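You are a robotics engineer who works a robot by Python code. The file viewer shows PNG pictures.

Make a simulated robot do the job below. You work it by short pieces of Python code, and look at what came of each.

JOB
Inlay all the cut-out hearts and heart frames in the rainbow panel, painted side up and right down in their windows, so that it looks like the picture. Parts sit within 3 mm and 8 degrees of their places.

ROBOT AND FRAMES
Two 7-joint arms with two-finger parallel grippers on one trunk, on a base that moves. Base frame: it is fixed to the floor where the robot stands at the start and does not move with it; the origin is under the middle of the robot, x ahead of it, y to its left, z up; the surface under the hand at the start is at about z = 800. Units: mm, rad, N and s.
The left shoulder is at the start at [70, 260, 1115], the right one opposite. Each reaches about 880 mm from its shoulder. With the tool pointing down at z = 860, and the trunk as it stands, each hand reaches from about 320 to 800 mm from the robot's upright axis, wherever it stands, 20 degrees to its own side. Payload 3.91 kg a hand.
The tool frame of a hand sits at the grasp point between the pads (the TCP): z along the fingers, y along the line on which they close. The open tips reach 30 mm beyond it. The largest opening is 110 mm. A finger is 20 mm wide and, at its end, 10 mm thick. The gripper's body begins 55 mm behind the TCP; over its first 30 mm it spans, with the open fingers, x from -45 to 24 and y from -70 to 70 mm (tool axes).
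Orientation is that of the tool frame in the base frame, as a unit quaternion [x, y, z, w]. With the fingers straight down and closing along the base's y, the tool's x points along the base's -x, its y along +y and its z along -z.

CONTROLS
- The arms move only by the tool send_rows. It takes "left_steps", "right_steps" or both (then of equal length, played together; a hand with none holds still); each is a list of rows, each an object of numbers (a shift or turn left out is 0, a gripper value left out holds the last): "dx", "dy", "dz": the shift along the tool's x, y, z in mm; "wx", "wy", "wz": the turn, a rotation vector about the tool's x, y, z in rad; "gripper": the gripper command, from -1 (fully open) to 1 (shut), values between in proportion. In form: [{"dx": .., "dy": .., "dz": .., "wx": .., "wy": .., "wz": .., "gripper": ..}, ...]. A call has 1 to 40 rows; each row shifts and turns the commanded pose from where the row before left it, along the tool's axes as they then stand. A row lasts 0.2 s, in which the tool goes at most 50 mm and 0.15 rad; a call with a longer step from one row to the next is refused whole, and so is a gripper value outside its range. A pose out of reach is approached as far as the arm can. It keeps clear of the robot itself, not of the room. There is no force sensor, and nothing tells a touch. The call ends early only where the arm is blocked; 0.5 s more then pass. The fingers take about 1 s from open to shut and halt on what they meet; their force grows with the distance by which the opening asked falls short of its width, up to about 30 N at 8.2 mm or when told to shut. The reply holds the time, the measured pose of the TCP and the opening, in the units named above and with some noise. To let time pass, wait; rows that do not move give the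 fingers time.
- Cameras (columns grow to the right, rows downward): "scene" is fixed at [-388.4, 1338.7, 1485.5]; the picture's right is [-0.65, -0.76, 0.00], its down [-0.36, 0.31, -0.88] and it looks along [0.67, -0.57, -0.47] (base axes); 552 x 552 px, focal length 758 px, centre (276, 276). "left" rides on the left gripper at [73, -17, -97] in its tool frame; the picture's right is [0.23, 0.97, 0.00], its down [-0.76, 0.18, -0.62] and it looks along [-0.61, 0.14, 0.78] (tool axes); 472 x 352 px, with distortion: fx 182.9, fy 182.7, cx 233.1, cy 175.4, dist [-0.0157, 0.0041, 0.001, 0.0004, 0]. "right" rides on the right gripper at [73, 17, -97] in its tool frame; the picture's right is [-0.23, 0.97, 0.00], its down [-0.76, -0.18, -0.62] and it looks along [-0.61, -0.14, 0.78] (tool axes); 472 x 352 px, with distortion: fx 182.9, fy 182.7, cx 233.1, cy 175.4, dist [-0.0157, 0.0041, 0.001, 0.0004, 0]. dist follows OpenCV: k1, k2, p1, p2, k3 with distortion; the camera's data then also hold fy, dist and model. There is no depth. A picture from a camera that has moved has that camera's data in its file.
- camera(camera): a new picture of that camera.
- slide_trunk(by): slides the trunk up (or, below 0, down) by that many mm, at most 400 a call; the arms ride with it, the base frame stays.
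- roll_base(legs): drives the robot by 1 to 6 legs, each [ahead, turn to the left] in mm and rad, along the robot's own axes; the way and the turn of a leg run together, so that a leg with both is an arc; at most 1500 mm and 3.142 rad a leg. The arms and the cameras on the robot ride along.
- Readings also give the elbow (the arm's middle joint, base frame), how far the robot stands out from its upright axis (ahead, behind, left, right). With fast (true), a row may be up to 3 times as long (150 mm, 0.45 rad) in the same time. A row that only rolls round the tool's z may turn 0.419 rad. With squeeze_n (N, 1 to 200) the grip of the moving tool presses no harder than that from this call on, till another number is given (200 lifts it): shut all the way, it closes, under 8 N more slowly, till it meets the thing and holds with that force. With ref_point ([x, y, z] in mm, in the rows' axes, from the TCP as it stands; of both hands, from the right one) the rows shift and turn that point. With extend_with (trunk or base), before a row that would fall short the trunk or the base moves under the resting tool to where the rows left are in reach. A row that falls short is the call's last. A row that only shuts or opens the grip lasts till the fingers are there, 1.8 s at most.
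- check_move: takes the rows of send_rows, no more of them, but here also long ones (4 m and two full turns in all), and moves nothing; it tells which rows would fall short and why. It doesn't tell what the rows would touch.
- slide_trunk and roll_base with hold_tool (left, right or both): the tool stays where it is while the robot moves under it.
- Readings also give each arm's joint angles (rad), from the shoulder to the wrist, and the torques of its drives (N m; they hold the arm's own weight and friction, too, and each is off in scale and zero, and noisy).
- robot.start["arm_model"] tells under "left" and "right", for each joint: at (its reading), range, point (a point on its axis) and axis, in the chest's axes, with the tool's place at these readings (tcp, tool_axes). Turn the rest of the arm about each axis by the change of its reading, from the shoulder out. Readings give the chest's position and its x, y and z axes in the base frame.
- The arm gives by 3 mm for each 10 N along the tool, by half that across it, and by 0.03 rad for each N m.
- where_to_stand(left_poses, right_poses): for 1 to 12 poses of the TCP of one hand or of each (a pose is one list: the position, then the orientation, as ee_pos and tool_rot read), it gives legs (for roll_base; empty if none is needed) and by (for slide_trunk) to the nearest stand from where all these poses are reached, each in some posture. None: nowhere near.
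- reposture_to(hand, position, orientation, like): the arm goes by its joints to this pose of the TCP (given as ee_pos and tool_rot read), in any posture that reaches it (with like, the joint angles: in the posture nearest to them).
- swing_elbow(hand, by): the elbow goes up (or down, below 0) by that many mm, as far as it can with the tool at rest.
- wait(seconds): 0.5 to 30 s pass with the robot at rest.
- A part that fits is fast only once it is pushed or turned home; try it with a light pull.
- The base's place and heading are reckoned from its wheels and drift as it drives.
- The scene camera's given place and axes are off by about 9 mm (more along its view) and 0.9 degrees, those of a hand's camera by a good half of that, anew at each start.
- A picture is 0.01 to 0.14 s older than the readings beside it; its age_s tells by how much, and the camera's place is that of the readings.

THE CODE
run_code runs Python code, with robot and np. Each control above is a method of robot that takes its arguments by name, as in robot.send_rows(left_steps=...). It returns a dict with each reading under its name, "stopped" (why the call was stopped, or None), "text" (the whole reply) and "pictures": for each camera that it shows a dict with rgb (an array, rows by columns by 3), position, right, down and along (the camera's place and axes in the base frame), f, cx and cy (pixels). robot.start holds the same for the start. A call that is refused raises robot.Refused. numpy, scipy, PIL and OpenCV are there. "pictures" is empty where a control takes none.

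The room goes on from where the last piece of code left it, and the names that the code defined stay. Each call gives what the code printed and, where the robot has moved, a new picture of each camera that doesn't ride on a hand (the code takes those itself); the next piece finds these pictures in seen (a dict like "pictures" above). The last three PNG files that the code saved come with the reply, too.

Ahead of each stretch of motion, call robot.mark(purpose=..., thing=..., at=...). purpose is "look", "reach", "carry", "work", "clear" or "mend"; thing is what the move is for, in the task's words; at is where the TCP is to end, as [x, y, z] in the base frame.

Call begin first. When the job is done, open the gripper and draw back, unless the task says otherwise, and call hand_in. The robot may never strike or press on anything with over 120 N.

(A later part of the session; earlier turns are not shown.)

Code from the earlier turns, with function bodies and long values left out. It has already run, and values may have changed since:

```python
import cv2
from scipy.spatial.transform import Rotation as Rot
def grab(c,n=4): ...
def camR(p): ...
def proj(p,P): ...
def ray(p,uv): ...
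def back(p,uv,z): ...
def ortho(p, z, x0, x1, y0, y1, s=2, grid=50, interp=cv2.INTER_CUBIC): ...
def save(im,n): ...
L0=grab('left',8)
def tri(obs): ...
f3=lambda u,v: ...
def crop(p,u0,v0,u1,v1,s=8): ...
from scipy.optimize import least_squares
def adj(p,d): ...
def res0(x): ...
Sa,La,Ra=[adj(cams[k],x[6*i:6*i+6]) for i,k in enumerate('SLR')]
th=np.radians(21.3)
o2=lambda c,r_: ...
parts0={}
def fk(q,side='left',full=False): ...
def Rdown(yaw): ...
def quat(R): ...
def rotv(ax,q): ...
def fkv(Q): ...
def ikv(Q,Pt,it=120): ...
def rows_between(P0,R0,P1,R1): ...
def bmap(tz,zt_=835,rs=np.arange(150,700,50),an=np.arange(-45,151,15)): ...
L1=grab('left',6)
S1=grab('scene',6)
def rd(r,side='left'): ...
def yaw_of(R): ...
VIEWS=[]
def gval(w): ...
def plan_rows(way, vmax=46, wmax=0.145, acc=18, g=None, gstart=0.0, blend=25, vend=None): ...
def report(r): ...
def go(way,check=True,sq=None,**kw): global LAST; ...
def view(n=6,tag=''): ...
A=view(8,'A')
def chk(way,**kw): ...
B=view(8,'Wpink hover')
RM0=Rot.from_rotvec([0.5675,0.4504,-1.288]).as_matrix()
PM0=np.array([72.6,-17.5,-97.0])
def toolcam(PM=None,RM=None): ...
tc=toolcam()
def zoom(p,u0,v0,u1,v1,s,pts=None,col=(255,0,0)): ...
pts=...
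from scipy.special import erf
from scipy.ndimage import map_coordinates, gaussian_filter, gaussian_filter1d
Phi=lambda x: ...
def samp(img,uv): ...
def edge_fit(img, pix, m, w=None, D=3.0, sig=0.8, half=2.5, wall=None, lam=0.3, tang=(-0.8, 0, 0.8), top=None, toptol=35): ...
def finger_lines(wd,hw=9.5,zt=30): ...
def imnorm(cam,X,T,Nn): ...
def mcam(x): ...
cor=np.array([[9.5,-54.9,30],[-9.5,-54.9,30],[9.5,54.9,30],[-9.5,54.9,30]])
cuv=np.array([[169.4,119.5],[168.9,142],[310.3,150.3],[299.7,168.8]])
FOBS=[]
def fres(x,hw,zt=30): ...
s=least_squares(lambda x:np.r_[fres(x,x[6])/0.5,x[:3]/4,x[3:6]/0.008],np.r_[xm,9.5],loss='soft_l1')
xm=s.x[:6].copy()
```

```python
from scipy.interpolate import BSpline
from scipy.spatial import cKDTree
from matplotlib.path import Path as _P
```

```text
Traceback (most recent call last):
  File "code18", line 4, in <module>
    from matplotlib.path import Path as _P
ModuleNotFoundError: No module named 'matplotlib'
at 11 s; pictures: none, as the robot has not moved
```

```python
from scipy.interpolate import BSpline
from scipy.spatial import cKDTree
def rot2(a): return np.array([[np.cos(a),-np.sin(a)],[np.sin(a),np.cos(a)]])
def resamp(P,n):
    L=np.r_[0,np.cumsum(np.linalg.norm(np.diff(P,axis=0),axis=1))]; s=np.linspace(0,L[-1],n)
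    return np.stack([np.interp(s,L,P[:,j]) for j in range(P.shape[1])],1)
_BC={}
def basis(K,n):
    if (K,n) not in _BC:
        kn=np.r_[[0]*3,np.linspace(0,1,K-2),[1]*3]; t=np.linspace(0,1,n); b=BSpline(kn,np.eye(K),3)
        Bs=[b(t),b(t,1),b(t,3)]; out=[]
        for M in Bs:
            F=np.zeros((2*n,2*K-2)); F[:n,:K]=M; F[n:,K-1:]=M[:,:-1]; F[n:,0]+=M[:,-1]; out.append(F)
        _BC[K,n]=out
    return _BC[K,n]
class Heart:
    # closed, counter-clockwise: tip -> lobe -> notch -> lobe -> tip
    def __init__(s,h1,h2,K=None):
        L=np.linalg.norm(np.diff(h1,axis=0),axis=1).sum()
        s.K=K or int(np.clip(6+L/22,7,13)); s.n=int(np.clip(L/1.0,36,110)); s.set(h1,h2)
    def set(s,h1,h2):
        P=np.r_[resamp(h1,s.n),resamp(h2,s.n)]; s.C=np.linalg.lstsq(basis(s.K,s.n)[0],P,rcond=None)[0]
    def pts(s): return basis(s.K,s.n)[0]@s.C
    def tan(s):
        T=basis(s.K,s.n)[1]@s.C; return T/np.linalg.norm(T,axis=1,keepdims=True)
    def nor(s): T=s.tan(); return np.c_[T[:,1],-T[:,0]]
    def dense(s,n=300): return basis(s.K,n)[0]@s.C
    def densenor(s,n=300):
        T=basis(s.K,n)[1]@s.C; T/=np.linalg.norm(T,axis=1,keepdims=True); return np.c_[T[:,1],-T[:,0]]
    @property
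    def tip(s): return s.C[0]
    @property
    def notch(s): return s.C[s.K-1]
    def axis(s): d=s.notch-s.tip; return np.arctan2(d[1],d[0])
    def area(s): P=s.dense(); return 0.5*np.sum(P[:,0]*np.roll(P[:,1],-1)-P[:,1]*np.roll(P[:,0],-1))
    def cen(s):
        P=s.dense(); Q=np.roll(P,-1,0); c=P[:,0]*Q[:,1]-P[:,1]*Q[:,0]; return ((P+Q)*c[:,None]).sum(0)/(3*c.sum())
    def copy(s): o=Heart.__new__(Heart); o.K,o.n,o.C=s.K,s.n,s.C.copy(); return o
    def moved(s,d,a=0,about=None,scale=1):
        o=s.copy(); c=s.cen() if about is None else np.asarray(about); o.C=(s.C-c)@rot2(a).T*scale+c+d; return o
    def offset(s,e):
        o=s.copy(); P=s.pts(); Nn=s.nor(); o.fit(np.arange(len(P))[s.away(abs(e)*2+0.5)],(P+e*Nn)[s.away(abs(e)*2+0.5)],np.ones(len(P))[s.away(abs(e)*2+0.5)]*100); return o
    def away(s,r):
        P=s.pts(); return (np.linalg.norm(P-s.tip,axis=1)>r)&(np.linalg.norm(P-s.notch,axis=1)>r)
    def sd(s,Q):
        P=s.dense(); Nn=s.densenor(); d,i=cKDTree(P).query(Q)
        e=((Q-P[i])*Nn[i]).sum(1); cor=(i==0)|(i==599)|(i==299)|(i==300)
        if cor.any():
            ins=np.array([cv2.pointPolygonTest(P.astype(np.float32),(float(q[0]),float(q[1])),False) for q in Q[cor]]); e[cor]=np.where(ins>0,-d[cor],d[cor])
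        return e
    def fit(s,idx,Q,w,smooth=1.0,it=3):
        # Q: edge points that belong to samples idx; w: 1/sigma^2
        B0,B1,B3=basis(s.K,s.n); M=B0.shape[1]; rw=np.ones(len(Q))
        for k in range(it):
            P=s.pts(); Nn=s.nor(); T=s.tan()
            idx=np.where(np.asarray(idx)<s.n,cKDTree(P[:s.n]).query(Q)[1],s.n+cKDTree(P[s.n:]).query(Q)[1])
            e=((Q-P[idx])*Nn[idx]).sum(1); sw=np.sqrt(w*rw)
            A1=np.c_[B0[idx]*Nn[idx,:1],B0[idx]*Nn[idx,1:]]*sw[:,None]
            A2=np.c_[B0*T[:,:1],B0*T[:,1:]]*0.05; A2b=np.c_[B0*Nn[:,:1],B0*Nn[:,1:]]*0.03
            L=np.linalg.norm(B1@s.C,axis=1).mean()
            A3=np.c_[B3*Nn[:,:1],B3*Nn[:,1:]]/L/25*smooth; r3=((B3@s.C)*Nn).sum(1)/L/25*smooth
            dx=np.linalg.lstsq(np.r_[A1,A2,A2b,A3],np.r_[e*sw,np.zeros(2*len(P)),-r3],rcond=None)[0]
            s.C=s.C+dx.reshape(2,M).T
            e=e-(A1@dx)/np.maximum(sw,1e-9); rw=1/(1+(e*np.sqrt(w)/1.5)**2)
        D=s.dense(); s.set(D[:300],D[300:]); return e
def heart2c(tip,c1,r1,c2,r2,K=None):
    tip,c1,c2=[np.array(a,float) for a in (tip,c1,c2)]
    a,b=c1-tip,c2-tip
    if a[0]*b[1]-a[1]*b[0]<0: c1,c2,r1,r2=c2,c1,r2,r1
    d=np.linalg.norm(c2-c1); e=(c2-c1)/d; a=(r1*r1-r2*r2+d*d)/(2*d); h=np.sqrt(max(r1*r1-a*a,0)); N=c1+a*e+h*np.array([e[1],-e[0]])
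    hs=[]
    for c,r,sg in ((c1,r1,1),(c2,r2,-1)):
        v=tip-c; a0=np.arctan2(v[1],v[0])+sg*np.arccos(min(r/np.linalg.norm(v),0.99)); a1=np.arctan2(*(N-c)[::-1]); da=(sg*(a1-a0))%(2*np.pi)
        t=a0+sg*np.linspace(0,da,60); hs.append(np.r_[[tip],c+r*np.c_[np.cos(t),np.sin(t)]])
    return Heart(hs[0],hs[1][::-1],K)
MOUNT=xm.copy()
def given_tool(p):
    R=camR(p).T@RM0; return p['position']-R@PM0,R
def cam_from_tool(p,P,R,mount=None):
    x=MOUNT if mount is None else mount
    q={k:p[k] for k in ['f','fy','cx','cy','dist','rgb','rgbf','open']}
    Rc=RM0@Rot.from_rotvec(x[3:6]).as_matrix().T@R.T
    q.update(position=P+R@(PM0+x[:3]),right=Rc[0],down=Rc[1],along=Rc[2],P=P,R=R); return q
def tool_est(p):
    P,R=given_tool(p); e=Rot.from_matrix(p['Rt']@R.T).as_rotvec()
    return (P+p['tcp'])/2,Rot.from_rotvec(e/2).as_matrix()@R
def occl(wd,grow=3):
    m=np.zeros((352,472),np.uint8); tc=mcam(MOUNT)
    for sg in (-1,1):
        for (za,zb,tk,hw) in ((30.5,10,10,10),(14,-55,16,11)):
            X=np.array([[x,sg*(wd/2+y),z] for x in (-hw,hw) for y in (0,tk) for z in (za,zb)],float)
            cv2.fillConvexPoly(m,cv2.convexHull(np.round(proj(tc,X)).astype(np.int32)),1)
    cv2.fillPoly(m,[np.int32([[0,255],[35,215],[60,190],[78,172],[112,174],[113,184],[400,229],[436,282],[472,300],[472,352],[0,352]])],1)
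    m=cv2.dilate(m,cv2.getStructuringElement(cv2.MORPH_ELLIPSE,(2*grow+1,2*grow+1))); m[:3]=1; m[:,:3]=1; m[:,-3:]=1
    return m
def visible(cam,px,mask=None):
    H,W=cam['rgb'].shape[:2]; u=np.round(px[...,0]).astype(int); v=np.round(px[...,1]).astype(int)
    ok=(u>=3)&(u<W-3)&(v>=3)&(v<H-3)
    if mask is None and 'dist' in cam:
        if 'mask' not in cam: cam['mask']=occl(cam['open'])
        mask=cam['mask']
    if mask is not None: ok&=mask[np.clip(v,0,H-1),np.clip(u,0,W-1)]==0
    return ok
def z3(P,z): return np.c_[P,np.broadcast_to(z,len(P))]
def edges(cam,H,z,h,hole,D=3.0,wall=0.5,lam=0.3,top=None,cr=2.5,half=2.5,scmax=0.3,conmin=15,plane=None):
    P=H.pts(); Nn=H.nor()*(-1 if hole else 1); X=z3(P,z); T3=z3(H.tan(),0); N3=z3(Nn,0); dn=np.array([0,0,-1.])
    px,m,k=imnorm(cam,X,T3,N3); w=((proj(cam,X+h*dn)-px)*m).sum(1)
    ok=visible(cam,px)&visible(cam,px+2*m)&H.away(cr/np.median(k)+0.5)
    idx=np.where(ok)[0]
    if len(idx)==0: return dict(idx=idx,px=np.zeros((0,2)),Q=np.zeros((0,2)),k=np.zeros(0),w=np.zeros(0),d=np.zeros(0),m=np.zeros((0,2)),con=np.zeros(0))
    d,con,sc,c=edge_fit(cam['rgbf'],px[idx],m[idx],w[idx],D=D,wall=wall,lam=lam,top=top,half=half)
    g=(sc<scmax)&(con>conmin); idx=idx[g]; q=px[idx]+d[g,None]*m[idx]
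    return dict(idx=idx,px=q,Q=back(cam,q,z)[:,:2],k=k[idx],w=w[idx],d=d[g],m=m[idx],con=con[g])
def draw(im,P,box,s,col,closed=True,dots=False):
    x0,x1,y0,y1=box; q=np.c_[(y1-P[:,1])*s-.5,(x1-P[:,0])*s-.5]
    if dots:
        for a in q: cv2.circle(im,(int(round(a[0]*16)),int(round(a[1]*16))),24,col,-1,cv2.LINE_AA,4)
    else: cv2.polylines(im,[np.round(q*16).astype(np.int32)],closed,col,1,cv2.LINE_AA,4)
oA=lambda c,r:np.array([700-r/2.5,850-c/2.5])
WI={'yellow':((526,573),(395,483,62),(480,425,57)),'orange':((648,433),(620,345,38),(692,345,40)),'S_a':((824,329),(772,300,20),(798,277,20)),
'pink':((789,701),(712,525,62),(830,510,72)),'S_round':((460,712),(428,675,29),(475,665,28)),'blue':((668,900),(528,825,73),(627,762,66)),
'S_tiny':((946,700),(940,662,15),(966,662,16)),'purple':((965,980),(865,815,47),(950,798,56)),'teal':((688,1090),(581,1020,33),(630,982,33)),'S_long':((804,1031),(750,968,16),(781,947,17))}
Ac=cam_from_tool(A,*tool_est(A)); Bc=cam_from_tool(B,*tool_est(B))
def remap_heart(H,c0,z0,c1,z1):
    o=H.copy(); D=back(c1,proj(c0,z3(H.dense(),z0)),z1)[:,:2]; o.set(D[:300],D[300:]); return o
WIN={k:remap_heart(heart2c(oA(*t),oA(*a[:2]),a[2]/2.5,oA(*b[:2]),b[2]/2.5),A,820,Ac,820) for k,(t,a,b) in WI.items()}
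box=(220,640,380,770); im=ortho(Ac,820,*box,3.5,grid=50)
for k,H in WIN.items():
    for D in (2.5,1.5):
        e=edges(Ac,H,820,4,True,D=D,wall=0.3,cr=1.5,half=2.0); H.fit(e['idx'],e['Q'],(e['k']/0.3)**2)
    draw(im,H.dense(),box,3.5,(0,0,0)); draw(im,e['Q'],box,3.5,(255,0,0),dots=True)
save(im,'o.png')
```

```text
at 11 s; pictures: o.png
```

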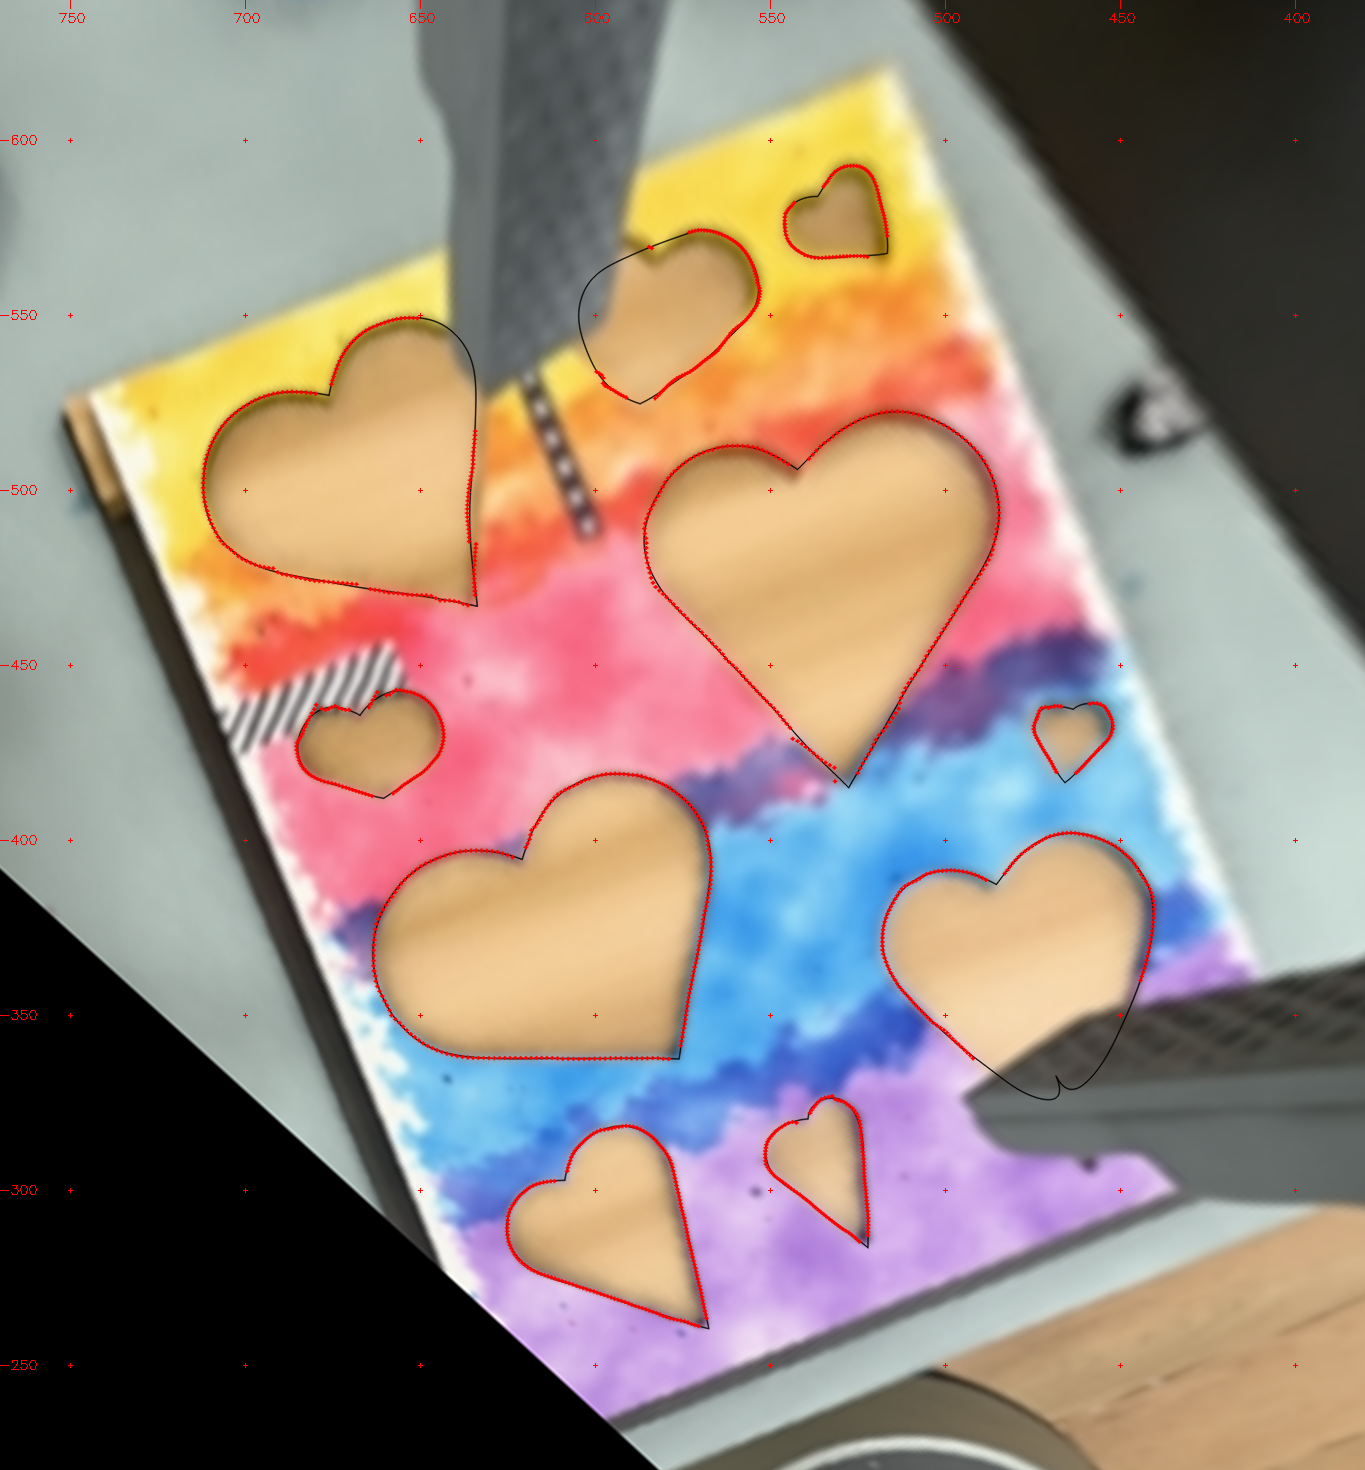

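```python
class PH(Heart):
    # parametric heart: tip, two circles and their tangents, then a stretch (2 numbers). p=[tx,ty,c1x,c1y,r1,c2x,c2y,r2,e1,e2]
    def __init__(s,p,n=None):
        s.p=np.array(p,float); s._c={}
        s.n=n or int(np.clip(np.linalg.norm(s.p[2:4]-s.p[:2])+3.5*s.p[4],36,120))
    def halves(s,n):
        if n in s._c: return s._c[n]
        p=s.p; E=np.array([[1+p[8],p[9]],[p[9],1-p[8]]]); Ei=np.linalg.inv(E)
        tip=Ei@p[:2]; c1=Ei@p[2:4]; c2=Ei@p[5:7]; r1,r2=p[4],p[7]
        d=np.linalg.norm(c2-c1); e=(c2-c1)/d; a=(r1*r1-r2*r2+d*d)/(2*d); h=np.sqrt(max(r1*r1-a*a,1e-4)); N=c1+a*e+h*np.array([e[1],-e[0]])
        Ps=[];Ts=[]
        for c,r,sg in ((c1,r1,1),(c2,r2,-1)):
            v=tip-c; a0=np.arctan2(v[1],v[0])+sg*np.arccos(min(r/np.linalg.norm(v),0.999)); a1=np.arctan2(*(N-c)[::-1]); da=(sg*(a1-a0))%(2*np.pi)
            T0=c+r*np.array([np.cos(a0),np.sin(a0)]); L1=np.linalg.norm(T0-tip); u=np.linspace(0,L1+r*da,n)
            t=a0+sg*np.maximum(u-L1,0)/r
            P=np.where((u<L1)[:,None],tip+(T0-tip)*(u/L1)[:,None],c+r*np.c_[np.cos(t),np.sin(t)]); T=np.c_[-np.sin(t),np.cos(t)]
            if sg<0: P,T=P[::-1],T[::-1]
            Ps.append(P@E);Ts.append(T@E)
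        P=np.vstack(Ps);T=np.vstack(Ts);T/=np.linalg.norm(T,axis=1,keepdims=True); s._c[n]=(P,T); return P,T
    def pts(s): return s.halves(s.n)[0]
    def tan(s): return s.halves(s.n)[1]
    def dense(s,n=300): return s.halves(n)[0]
    def densenor(s,n=300): T=s.halves(n)[1]; return np.c_[T[:,1],-T[:,0]]
    @property
    def tip(s): return s.p[:2]
    @property
    def notch(s): return s.pts()[s.n]
    def copy(s): return PH(s.p,s.n)
    def moved(s,d,a=0,about=None,scale=1):
        c=s.cen() if about is None else np.asarray(about); p=s.p.copy(); R=rot2(a)
        for i in (0,2,5): p[i:i+2]=R@(p[i:i+2]-c)*scale+c+d
        p[4]*=scale;p[7]*=scale; p[8:10]=rot2(2*a)@p[8:10]; return PH(p,s.n)
    def sdl(s,Q):
        P=s.dense(); Nn=s.densenor(); i=cKDTree(P).query(Q)[1]; return ((Q-P[i])*Nn[i]).sum(1)
    def fit(s,idx,Q,w,se=0.05,prior=None):
        p0=s.p.copy(); sw=np.sqrt(w)
        f=lambda p:np.r_[PH(p,s.n).sdl(Q)*sw,p[8:10]/se,(p[:8]-p0[:8])/(prior or 10)]
        r=least_squares(f,p0,loss='soft_l1',x_scale=[1]*8+[0.02]*2,diff_step=None); s.p=r.x; s._c={}; return s.sdl(Q)
    def offset(s,e):
        o=s.copy(); k=s.away(abs(e)*2+0.5); o.fit(None,(s.pts()+e*s.nor())[k],np.full(k.sum(),400.),se=1); return o
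def ph(tip,c1,r1,c2,r2):
    tip,c1,c2=[np.array(a,float) for a in (tip,c1,c2)]; a,b=c1-tip,c2-tip
    if a[0]*b[1]-a[1]*b[0]<0: c1,c2,r1,r2=c2,c1,r2,r1
    return PH(np.r_[tip,c1,r1,c2,r2,0,0])
def remap_heart(H,c0,z0,c1,z1):
    p=H.p.copy(); f=lambda q:back(c1,proj(c0,np.r_[q,z0]),z1)[:2]
    for i in (0,2,5): p[i:i+2]=f(H.p[i:i+2])
    sc=np.linalg.norm(p[2:4]-p[:2])/np.linalg.norm(H.p[2:4]-H.p[:2]); p[4]*=sc;p[7]*=sc; return PH(p,H.n)
def desc(H):
    p=H.p; ax=H.axis(); R=rot2(-ax); e=rot2(-2*ax)@p[8:10]
    return 'cen %s axis %.1f c1 %s r1 %.2f c2 %s r2 %.2f e %s area %.0f'%(H.cen(),np.degrees(ax),R@(p[2:4]-p[:2]),p[4],R@(p[5:7]-p[:2]),p[7],e*100,H.area())
oB=lambda c,r:np.array([400-r/4,960-c/4])
mk=lambda o,s_,t,a,b:ph(o(*t),o(*a[:2]),a[2]/s_,o(*b[:2]),b[2]/s_)
PI={'Wpink':(mk(oB,4,(648,994),(665,685,103),(843,745,116)),mk(oB,4,(674,934),(687,715,72),(808,758,82))),
'Wpurple':(mk(oB,4,(952,503),(672,345,66),(785,240,80)),mk(oB,4,(905,460),(700,345,42),(785,283,60))),
'pink':(mk(oB,4,(545,432),(380,272,66),(495,200,75)),mk(oB,4,(522,368),(420,280,36),(492,240,44))),
'Worange':(mk(oB,4,(222,178),(185,40,68),(305,42,60)),mk(oB,4,(225,130),(210,55,38),(277,55,31))),
'H1':(mk(oB,4,(467,640),(380,583,44),(434,540,37)),None)}
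TH={'Wpink':8,'Wpurple':8,'Worange':8,'Wyellow':8,'Wblue':8,'Wteal':8,'pink':12,'blue':12,'yellow':12,'purple':12,'orange':12,'teal':12,'H1':16,'H2':16,'H3':16,'H4':16,'S_left':12,'S_long':12,'S_tiny':12,'S_round':12}
PART={}
box=(130,420,700,950); im=ortho(Bc,808,*box,5,grid=20)
for k,hs in PI.items():
    PART[k]=[]
    for j,H in enumerate(hs):
        if H is None: continue
        z=800+TH[k]; H=remap_heart(H,B,808,Bc,z)
        for D in (2.5,1.5):
            e=edges(Bc,H,z,TH[k],j==1,D=D,wall=0.6,lam=0.1,half=2.0); rr=H.fit(e['idx'],e['Q'],(e['k']/0.3)**2,se=0.1)
        PART[k].append(H); print(k,j,len(rr),'rms %.3f'%rr.std(),desc(H))
        if k=='Wpink': print(rr[::3])
        f=lambda P:back(Bc,proj(Bc,z3(P,z)),808)[:,:2]
        draw(im,f(H.dense()),box,5,(0,0,0)); draw(im,f(e['Q']),box,5,(255,0,0),dots=True)
save(im,'o.png')
WIN={k:remap_heart(mk(oA,2.5,*v),A,820,Ac,820) for k,v in WI.items()}
for k,H in WIN.items():
    for D in (2.5,1.5):
        e=edges(Ac,H,820,4,True,D=D,wall=0.3,cr=1.5,half=2.0); rr=H.fit(e['idx'],e['Q'],(e['k']/0.3)**2,se=0.1)
    print(k,len(rr),'rms %.3f'%rr.std(),desc(H))
```

```text
Wpink 0 228 rms 0.098 cen [206.84 769.09] axis -19.4 c1 [ 74.68 -25.04] r1 28.97 c2 [74.56 21.18] r2 25.62 e [ 0.13 -0.29] area 6485
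[-0.07  0.05 -0.09  0.04 -0.02 -0.05  0.07  0.01 -0.11  0.09  0.16 -0.05 -0.03  0.14  0.11 -0.05 -0.06 -0.08 -0.02 -0.12 -0.01 -0.05  0.    0.02 -0.02  0.
  0.02  0.14  0.27  0.21 -0.11 -0.18 -0.05 -0.08  0.01  0.02  0.07 -0.01 -0.08 -0.01  0.18  0.03  0.05 -0.19 -0.12 -0.03 -0.07  0.06 -0.01  0.03  0.08  0.13
  0.15  0.03  0.06 -0.19 -0.2  -0.05 -0.    0.03  0.13  0.05  0.14 -0.11 -0.05 -0.05  0.04  0.12  0.06  0.03 -0.03 -0.08 -0.05  0.12  0.01 -0.02]
Wpink 1 222 rms 0.163 cen [204.52 769.67] axis -19.1 c1 [ 52.47 -17.59] r1 20.46 c2 [52.66 14.84] r2 18.03 e [0.81 0.06] area 3213
[ 0.13  0.    0.04  0.05 -0.06  0.02 -0.04 -0.12 -0.04 -0.07 -0.05  0.03  0.03 -0.08  0.02  0.07 -0.02  0.83 -0.34 -0.21 -0.04  0.   -0.08  0.06  0.08  0.03
  0.02 -0.08  0.03 -0.08  0.1  -0.02 -0.06  0.18 -0.05 -0.01 -0.05  0.14 -0.1  -0.11  0.02  0.09  0.1  -0.02 -0.14 -0.05  0.04 -0.   -0.01  0.    0.02 -0.03
  0.02  0.02  0.09  0.   -0.02 -0.01 -0.07 -0.03 -0.01 -0.05 -0.04  0.04 -0.01 -0.03  0.04  0.08  0.02  0.06  0.11 -0.   -0.08 -0.03]
Wpurple 0 116 rms 0.102 cen [311.75 760.71] axis 48.8 c1 [ 73.66 -19.78] r1 21.79 c2 [76.59 17.34] r2 18.45 e [ 1.18 -0.02] area 4355
Wpurple 1 135 rms 0.161 cen [311.16 767.24] axis 50.9 c1 [ 51.32 -15.52] r1 14.84 c2 [68.4  14.02] r2 15.91 e [1.95 3.36] area 2668
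pink 0 140 rms 0.079 cen [323.64 839.33] axis 30.1 c1 [ 51.91 -17.43] r1 18.39 c2 [47.65 13.8 ] r2 18.60 e [-1.12  3.1 ] area 2947
pink 1 84 rms 0.163 cen [321.79 837.05] axis 32.7 c1 [30.64 -9.86] r1 11.24 c2 [30.26  8.34] r2 10.38 e [-0.61  1.01] area 1030
Worange 0 168 rms 0.085 cen [379.78 895.35] axis -11.8 c1 [ 38.4  -14.19] r1 15.26 c2 [31.83 13.04] r2 18.21 e [0.72 1.36] area 2116
Worange 1 82 rms 0.060 cen [378.62 895.14] axis -11.9 c1 [20.73 -7.54] r1 8.28 c2 [17.28  6.89] r2 9.78 e [-1.35 -0.32] area 612
H1 0 102 rms 0.064 cen [248.7  850.72] axis 36.8 c1 [23.24 -7.18] r1 8.95 c2 [23.15  8.86] r2 10.17 e [-0.3  -1.34] area 748
yellow 185 rms 0.545 cen [505.34 667.44] axis 35.2 c1 [ 62.02 -17.91] r1 20.58 c2 [59.31 23.  ] r2 25.61 e [-0.53 -1.85] area 4662
orange 97 rms 0.472 cen [552.95 586.89] axis -6.7 c1 [ 39.3  -15.42] r1 14.20 c2 [31.91 17.35] r2 18.76 e [0.33 9.19] area 2247
S_a 80 rms 0.138 cen [577.47 529.94] axis 47.3 c1 [21.15 -6.01] r1 7.09 c2 [21.78  8.38] r2 9.05 e [1.22 0.44] area 575
pink 226 rms 0.368 cen [477.74 533.37] axis 8.4 c1 [ 74.41 -24.67] r1 29.68 c2 [75.88 21.62] r2 25.36 e [-0.16 -1.9 ] area 6568
S_round 101 rms 0.373 cen [427.43 663.53] axis 16.4 c1 [16.15 -9.28] r1 12.68 c2 [18.87  9.32] r2 10.57 e [-0.74 -2.3 ] area 905
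blue 230 rms 0.147 cen [373.44 611.07] axis 37.8 c1 [ 53.83 -20.29] r1 26.59 c2 [58.79 27.05] r2 29.69 e [-0.16  0.1 ] area 5969
S_tiny 60 rms 0.175 cen [429.69 463.61] axis -6.3 c1 [17.85 -5.74] r1 6.30 c2 [16.45  4.66] r2 5.92 e [ 1.58 -1.02] area 329
purple 145 rms 0.157 cen [361.73 474.74] axis 18.4 c1 [ 72.09 -18.47] r1 22.44 c2 [74.67 17.37] r2 20.80 e [2.78 1.65] area 4516
teal 178 rms 0.111 cen [289.49 594.8 ] axis 44.2 c1 [ 48.22 -11.31] r1 15.67 c2 [52.17 11.71] r2 13.26 e [-0.04 -1.46] area 2022
S_long 104 rms 0.194 cen [307.37 534.24] axis 27.6 c1 [35.89 -6.69] r1 8.04 c2 [34.03  6.16] r2 8.78 e [1.45 0.03] area 749
at 11 s; pictures: o.png
```

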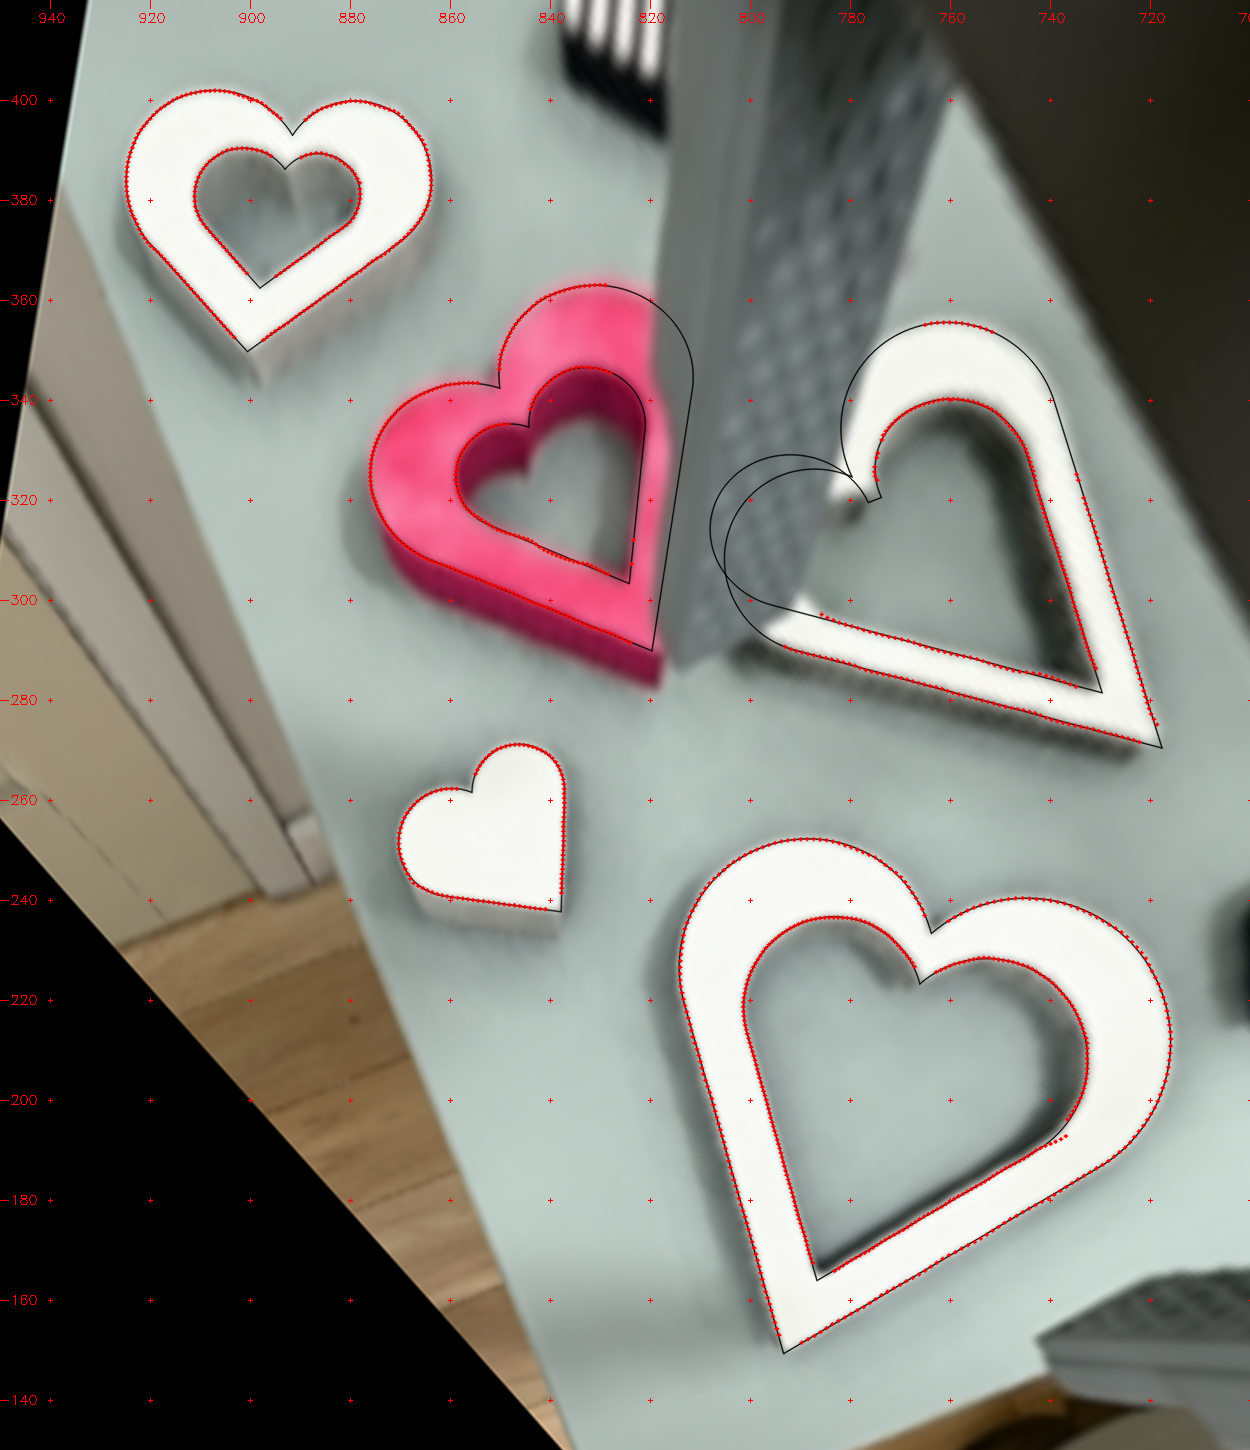

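```python
def hsd(p,Q,half):
    # signed distance of points to a two-circle heart; half = 0 or 1 for each point
    out=np.empty(len(Q)); tip=p[:2]
    for h,(c,r,sg) in enumerate(((p[2:4],p[4],1),(p[5:7],p[7],-1))):
        k=half==h
        if not k.any(): continue
        v=tip-c; a0=np.arctan2(v[1],v[0])+sg*np.arccos(min(r/np.hypot(*v),0.999)); n=np.array([np.cos(a0),np.sin(a0)]); t=sg*np.array([-n[1],n[0]])
        q=Q[k]-c; dn=q@n; line=(q@t<0)&(dn>0)
        out[k]=np.where(line,dn,np.hypot(q[:,0],q[:,1]))-r
    return out
def _fit(s,idx,Q,w,prior=10,**kw):
    p0=s.p[:8].copy(); sw=np.sqrt(w); half=(np.asarray(idx)>=s.n).astype(int)
    r=least_squares(lambda p:np.r_[hsd(p,Q,half)*sw,(p-p0)/prior],p0,loss='cauchy'); s.p=np.r_[r.x,0,0]; s._c={}; return hsd(s.p,Q,half)
PH.fit=_fit
def _off(s,e):
    p=s.p.copy(); p[4]+=e; p[7]+=e; Nn=s.nor(); p[:2]+=np.linalg.solve(np.array([Nn[0],Nn[-1]]),[e,e]); return PH(p,s.n)
PH.offset=_off
def rigid_fit(H,obs,free=(1,1,1,0,0),sig=(5,5,0.2,0.5,0.02),about=None):
    # obs: (idx,Q,weight). returns moved heart and [dx,dy,angle,offset,scale]
    idx,Q,sw=obs; half=(idx>=H.n).astype(int); c=H.cen() if about is None else about; fr=np.array(free,bool)
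    def f(y):
        x=np.zeros(5); x[fr]=y; q=(Q-c-x[:2])@rot2(x[2])/(1+x[4])+c
        return np.r_[(hsd(H.p,q,half)-x[3])*sw,y/np.array(sig)[fr]]
    r=least_squares(f,np.zeros(fr.sum()),loss='cauchy'); x=np.zeros(5); x[fr]=r.x
    return H.moved(x[:2],x[2],c,1+x[4]),x,r.fun[:len(Q)]/sw
def planeimg(cam,z,box,s):
    x0,x1,y0,y1=box; xs=x1-(np.arange(int((x1-x0)*s))+.5)/s; ys=y1-(np.arange(int((y1-y0)*s))+.5)/s
    X,Y=np.meshgrid(xs,ys,indexing='ij'); uv=proj(cam,np.stack([X,Y,np.full_like(X,z)],-1)).astype(np.float32)
    return cv2.remap(cam['rgbf'].astype(np.float32),uv[...,0],uv[...,1],cv2.INTER_CUBIC),visible(cam,uv),uv
def polymask(P,box,s,shape):
    m=np.zeros(shape,np.uint8); q=np.c_[(box[3]-P[:,1])*s-.5,(box[1]-P[:,0])*s-.5]; cv2.fillPoly(m,[np.round(q*16).astype(np.int32)],1,cv2.LINE_8,4); return m>0
def patch_match(I0,M0,I1,M1,s,size=26,step=18,search=5,blur=(1.2,1.2)):
    # shift of I1 against I0 for each patch (rows, cols in px)
    def nb(I,M,sg):
        w=gaussian_filter(M.astype(np.float32),sg*s); return np.stack([gaussian_filter(I[...,c]*M,sg*s) for c in range(3)],-1)/np.maximum(w,1e-3)[...,None]
    A_,B_=nb(I0,M0,blur[0]),nb(I1,M1,blur[1]); ker=np.ones((int(3*s)|1,)*2,np.uint8)
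    M0=cv2.erode(M0.astype(np.uint8),ker)>0; M1=cv2.erode(M1.astype(np.uint8),ker)>0
    gy,gx=np.gradient(A_,axis=(0,1)); out=[]; h=int(size*s/2); sr=int(search*s)
    for r in range(h+sr,I0.shape[0]-h-sr,int(step*s)):
        for c in range(h+sr,I0.shape[1]-h-sr,int(step*s)):
            sl=(slice(r-h,r+h),slice(c-h,c+h)); m=M0[sl]&M1[sl]
            if m.mean()<0.4: continue
            rr,cc=np.nonzero(m); rr=rr[::2]+r-h; cc=cc[::2]+c-h; a=A_[rr,cc]; a0=a-a.mean(0); d=np.zeros(2)
            if sr>2*s:
                best=-2
                for dr in range(-sr,sr+1,int(s)):
                    for dc in range(-sr,sr+1,int(s)):
                        b=B_[rr[::4]+dr,cc[::4]+dc]; b=b-b.mean(0); v=(b*a0[::4]).sum()/np.sqrt((b*b).sum()*(a0[::4]**2).sum()+1e-6)
                        if v>best: best,d=v,np.array([dr,dc],float)
            G=np.stack([gy[rr,cc],gx[rr,cc]],-1)
            for it in range(6):
                b=np.stack([map_coordinates(B_[...,k],[rr+d[0],cc+d[1]],order=1) for k in range(3)],-1)
                Xb=np.c_[b,np.ones(len(b)),(rr-r)/h,(cc-c)/h]; e=np.empty_like(a); Gp=np.empty_like(G)
                for k in range(3):
                    Xk=Xb[:,[k,3,4,5]]; pi=np.linalg.pinv(Xk); e[:,k]=a[:,k]-Xk@(pi@a[:,k]); Gp[:,k]=G[:,k]-Xk@(pi@G[:,k])
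                J=Gp.reshape(-1,2); Hh=J.T@J; dd=np.linalg.solve(Hh+1e-3*np.eye(2),J.T@e.ravel()); d+=np.clip(dd,-1.5,1.5)
                if np.abs(dd).max()<0.02: break
            var=(e**2).mean()+0.5; q=(e**2).sum()/(a0**2).sum()
            if q>0.15 or np.abs(dd).max()>0.2: continue
            cov=np.linalg.inv(Hh/var+1e-6*np.eye(2))*12/s**2+0.08**2*np.eye(2)
            wgt=(G**2).sum((1,2)); out.append((np.average(rr,weights=wgt),np.average(cc,weights=wgt),d[0],d[1],np.linalg.cholesky(np.linalg.inv(cov)).T))
    return out
PBOX=(200,640,370,770)
def panel_poly():
    c=np.array([619.5,515.5]); u=np.array([np.cos(th),np.sin(th)]); v=np.array([-u[1],u[0]])
    return np.array([c,c+244*v,c+244*v-336*u,c-336*u])
PANEL=panel_poly()
def panel_mask(box,s,shape,grow=3.5):
    c=PANEL.mean(0); m=polymask(c+(PANEL-c)*0.975,box,s,shape)
    for H in WIN.values(): m&=~polymask(H.offset(grow).dense(),box,s,shape)
    return m
def pair_obs(c0,c1,z,search=5,blur=(1.2,1.2),s=1.5,m0=None,m1=None):
    I0,M0,_=planeimg(c0,z,PBOX,s); I1,M1,_=planeimg(c1,z,PBOX,s); pm=panel_mask(PBOX,s,M0.shape)
    o=patch_match(I0,M0&pm&(True if m0 is None else m0),I1,M1&pm&(True if m1 is None else m1),s,search=search,blur=blur)
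    if not o: return None
    a=np.array([x[:4] for x in o]); P0_=np.c_[PBOX[1]-(a[:,0]+.5)/s,PBOX[3]-(a[:,1]+.5)/s]; P1_=P0_-a[:,2:4]/s
    return proj(c0,z3(P0_,z)),proj(c1,z3(P1_,z)),np.array([x[4] for x in o]),P0_,P1_-P0_
L0c=cam_from_tool(L0,*tool_est(L0)); L1c=cam_from_tool(L1,*tool_est(L1)); Sc=dict(Sa); Sc['rgbf']=S1['rgbf']; Sc['rgb']=S1['rgb']
for nm,c in (('L0',L0c),('L1',L1c),('S',Sc)):
    o=pair_obs(Ac,c,820,search=8); print(nm,len(o[0]),np.median(o[4],0),o[4].std(0))
box=(130,760,200,1000); ims=[ortho(c,808,*box,1.2) for c in (Ac,Bc,L0c,Sc)]
save(np.vstack([np.hstack(ims[:2]),np.hstack(ims[2:])]),'o.png')
```

```text
L0 83 [ 3.23 -3.73] [0.72 0.92]
L1 4 [ 1.35 -3.87] [0.22 0.67]
S 102 [-2.88  0.39] [1.82 1.04]
at 11 s; pictures: o.png
```

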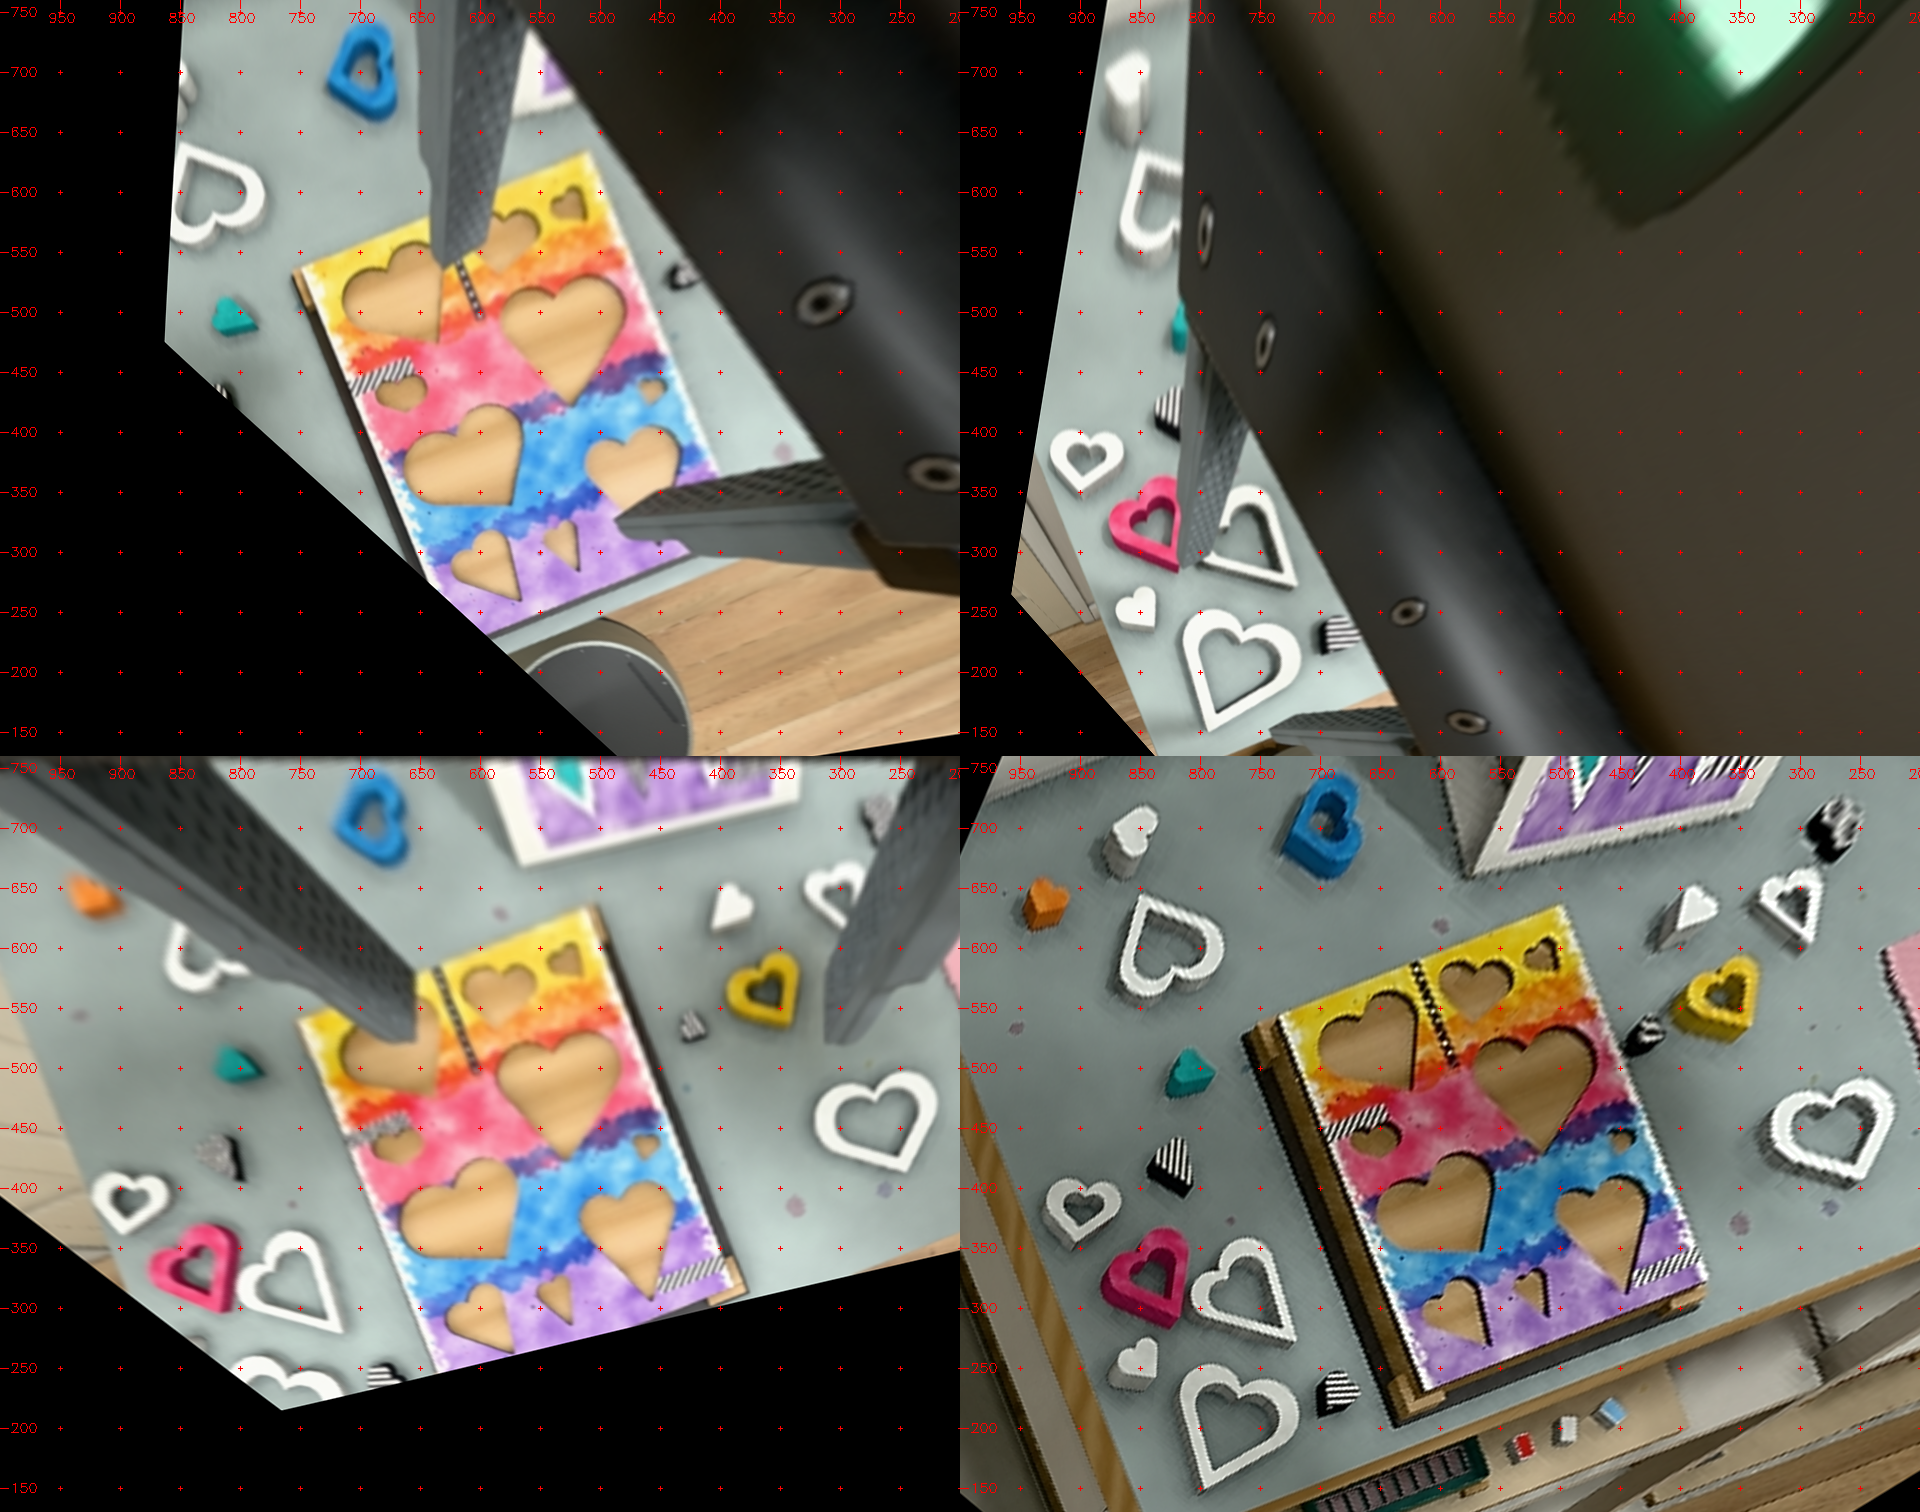

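```python
FAM={'Wpink':'pink','pink':'pink','Wpurple':'purple','purple':'purple','H3':'purple','Wblue':'blue','blue':'blue','Wyellow':'yellow','yellow':'yellow','H1':'yellow','H2':'blue','H4':'pink','Worange':'orange','orange':'orange','Wteal':'teal','teal':'teal','S_left':'S_a','S_long':'S_long','S_tiny':'S_tiny','S_round':'S_round'}
COL={'pink':(250,80,130),'blue':(40,140,220),'yellow':(230,190,30),'purple':(120,70,190),'orange':(250,130,40),'teal':(20,160,150)}
def likeli(I,k,M):
    if k in COL:
        c=np.array(COL[k],float); c=c-c.mean(); c/=np.linalg.norm(c); g=I-I.mean(2,keepdims=True); v=g@c; v=np.where(v>0.8*np.linalg.norm(g,axis=2),v,0)
    elif k[0]=='S':
        g=I.mean(2); v=np.sqrt(gaussian_filter((g-gaussian_filter(g,5))**2,2))*(np.ptp(I,axis=2)<40)
    else: v=I.min(2)
    lo,hi=np.percentile(v[M],40),np.percentile(v[M],99); return np.clip((v-lo)/(hi-lo)*2-1,-1,1)*M
def find(cam,k,shapes,c,z,rad=16,angs=None,s=2):
    H=shapes[0]; c0=H.cen(); Rr=np.linalg.norm(H.dense()-c0,axis=1).max()+5
    box=(c[0]-Rr-rad,c[0]+Rr+rad,c[1]-Rr-rad,c[1]+Rr+rad); I,M,_=planeimg(cam,z,box,s); Lk=likeli(I,k,M).astype(np.float32)
    best=(-1e9,); n=int(2*Rr*s); tb=(-Rr,Rr,-Rr,Rr)
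    for a in (np.radians(np.arange(0,360,4)) if angs is None else angs):
        hs=[h.moved(-c0,a,c0) for h in shapes]; m=polymask(hs[0].dense(60),tb,s,(n,n))
        if len(hs)>1: m&=~polymask(hs[1].dense(60),tb,s,(n,n))
        T=2*m.astype(np.float32)-cv2.dilate(m.astype(np.uint8),cv2.getStructuringElement(cv2.MORPH_ELLIPSE,(8*s+1,8*s+1)))
        r=cv2.matchTemplate(Lk,T.astype(np.float32),cv2.TM_CCORR); _,v,_,loc=cv2.minMaxLoc(r)
        if v>best[0]: best=(v,a,np.array([box[1]-loc[1]/s-Rr,box[3]-loc[0]/s-Rr]),v/np.abs(T).sum())
    return [h.moved(best[2]-c0,best[1],c0) for h in shapes],best[3]
def scaled(H,f): return PH(H.moved(np.zeros(2),0,H.cen()+0.12*(H.tip-H.cen()),f).p)
def guess(k):
    W=WIN[FAM[k]]
    if k[0]=='S': return [W.offset(-0.5)]
    if k[0]=='W': return [W.offset(-0.5),scaled(W,0.54 if k in('Worange','Wteal') else 0.695)]
    if k[0]=='H': return [scaled(W,0.385)]
    if k in('orange','teal'): return [scaled(W,0.51)]
    return [scaled(W,0.68),scaled(W,0.41)]
def toptest(k):
    if k in COL or k[0]=='S': return None
    return lambda c:np.clip((np.percentile(c.min(2).max(1),50)*0.86-c.min(2))/30,0,2)
def pedges(cam,k,H,j,z,D,h=None):
    return edges(cam,H,z,TH[k] if h is None else h,j==1,D=D,wall=0.55,lam=0.15,half=2.0,top=toptest(k),cr=2.0)
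for k in WIN: WIN[k]=PH(np.r_[WIN[k].p[:8],0,0])
WIN['orange']=PART['Worange'][0].moved(WIN['orange'].cen()-PART['Worange'][0].cen()+[1.5,-3],np.radians(6)).offset(0.5)
for k in PART: PART[k]=[PH(np.r_[H.p[:8],0,0]) for H in PART[k]]
for k,c in (('Wblue',L1c),('yellow',L1c),('Wteal',L1c),('H3',L1c),('Wyellow',Sc),('blue',Ac),('teal',Ac),('orange',Sc),('H2',Sc),('Wpurple',L0c),('pink',L0c)):
    PART[k],q=find(c,k,guess(k),parts0[k][:2],800+TH[k]); print(k,round(q,2),desc(PART[k][0]))
def show(cam,z,box,s,shapes,pts=(),grid=20):
    im=ortho(cam,z,*box,s,grid=grid)
    for H,zh,*col in shapes: draw(im,back(cam,proj(cam,z3(H.dense(),zh)),z)[:,:2],box,s,col[0] if col else (0,0,0))
    for px in pts:
        if len(px): draw(im,back(cam,px,z)[:,:2],box,s,(255,0,0),dots=True)
    return im
allsh=lambda zt_=800,zp=820:[(H,zt_+TH[k]) for k in PART for H in PART[k]]+[(H,zp) for H in WIN.values()]
save(show(L0c,808,(130,760,200,1000),2.2,allsh(),grid=50),'o.png')
```

```text
Wblue 0.8 cen [457.69 268.7 ] axis 21.9 c1 [ 53.15 -20.39] r1 26.09 c2 [58.17 26.94] r2 29.19 e [0. 0.] area 5819
yellow 0.45 cen [561.49 361.89] axis 27.5 c1 [ 42.1  -12.42] r1 13.99 c2 [40.42 15.41] r2 17.42 e [0. 0.] area 2153
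Wteal 0.75 cen [644.85 303.08] axis 24.6 c1 [ 47.12 -11.58] r1 15.17 c2 [51.22 11.41] r2 12.76 e [0. 0.] area 1930
H3 0.8 cen [627.5 392.5] axis -41.9 c1 [27.79 -6.97] r1 8.64 c2 [28.72  6.83] r2 8.01 e [0. 0.] area 672
Wyellow 0.6 cen [600.44 826.1 ] axis -156.5 c1 [ 61.15 -18.27] r1 20.08 c2 [58.64 22.65] r2 25.11 e [0. 0.] area 4519
blue 0.42 cen [699.35 694.79] axis -74.2 c1 [ 36.61 -13.79] r1 18.08 c2 [39.97 18.4 ] r2 20.19 e [0. 0.] area 2760
teal 0.65 cen [494.64 806.43] axis 76.4 c1 [24.57 -5.87] r1 7.99 c2 [26.63  5.86] r2 6.76 e [0. 0.] area 526
orange 0.54 cen [636.97 929.12] axis -33.5 c1 [19.89 -7.31] r1 8.04 c2 [16.61  6.6 ] r2 9.54 e [0.74 1.35] area 574
H2 0.7 cen [685.5 859. ] axis -106.2 c1 [20.73 -7.81] r1 10.24 c2 [22.63 10.42] r2 11.43 e [0. 0.] area 885
Wpurple 0.75 cen [320.11 757.87] axis 46.2 c1 [ 71.18 -18.14] r1 21.94 c2 [73.61 17.71] r2 20.30 e [0. 0.] area 4399
pink 0.45 cen [333.66 833.65] axis 32.8 c1 [ 50.49 -17.09] r1 20.18 c2 [51.69 14.38] r2 17.25 e [0. 0.] area 3040
at 11 s; pictures: o.png
```

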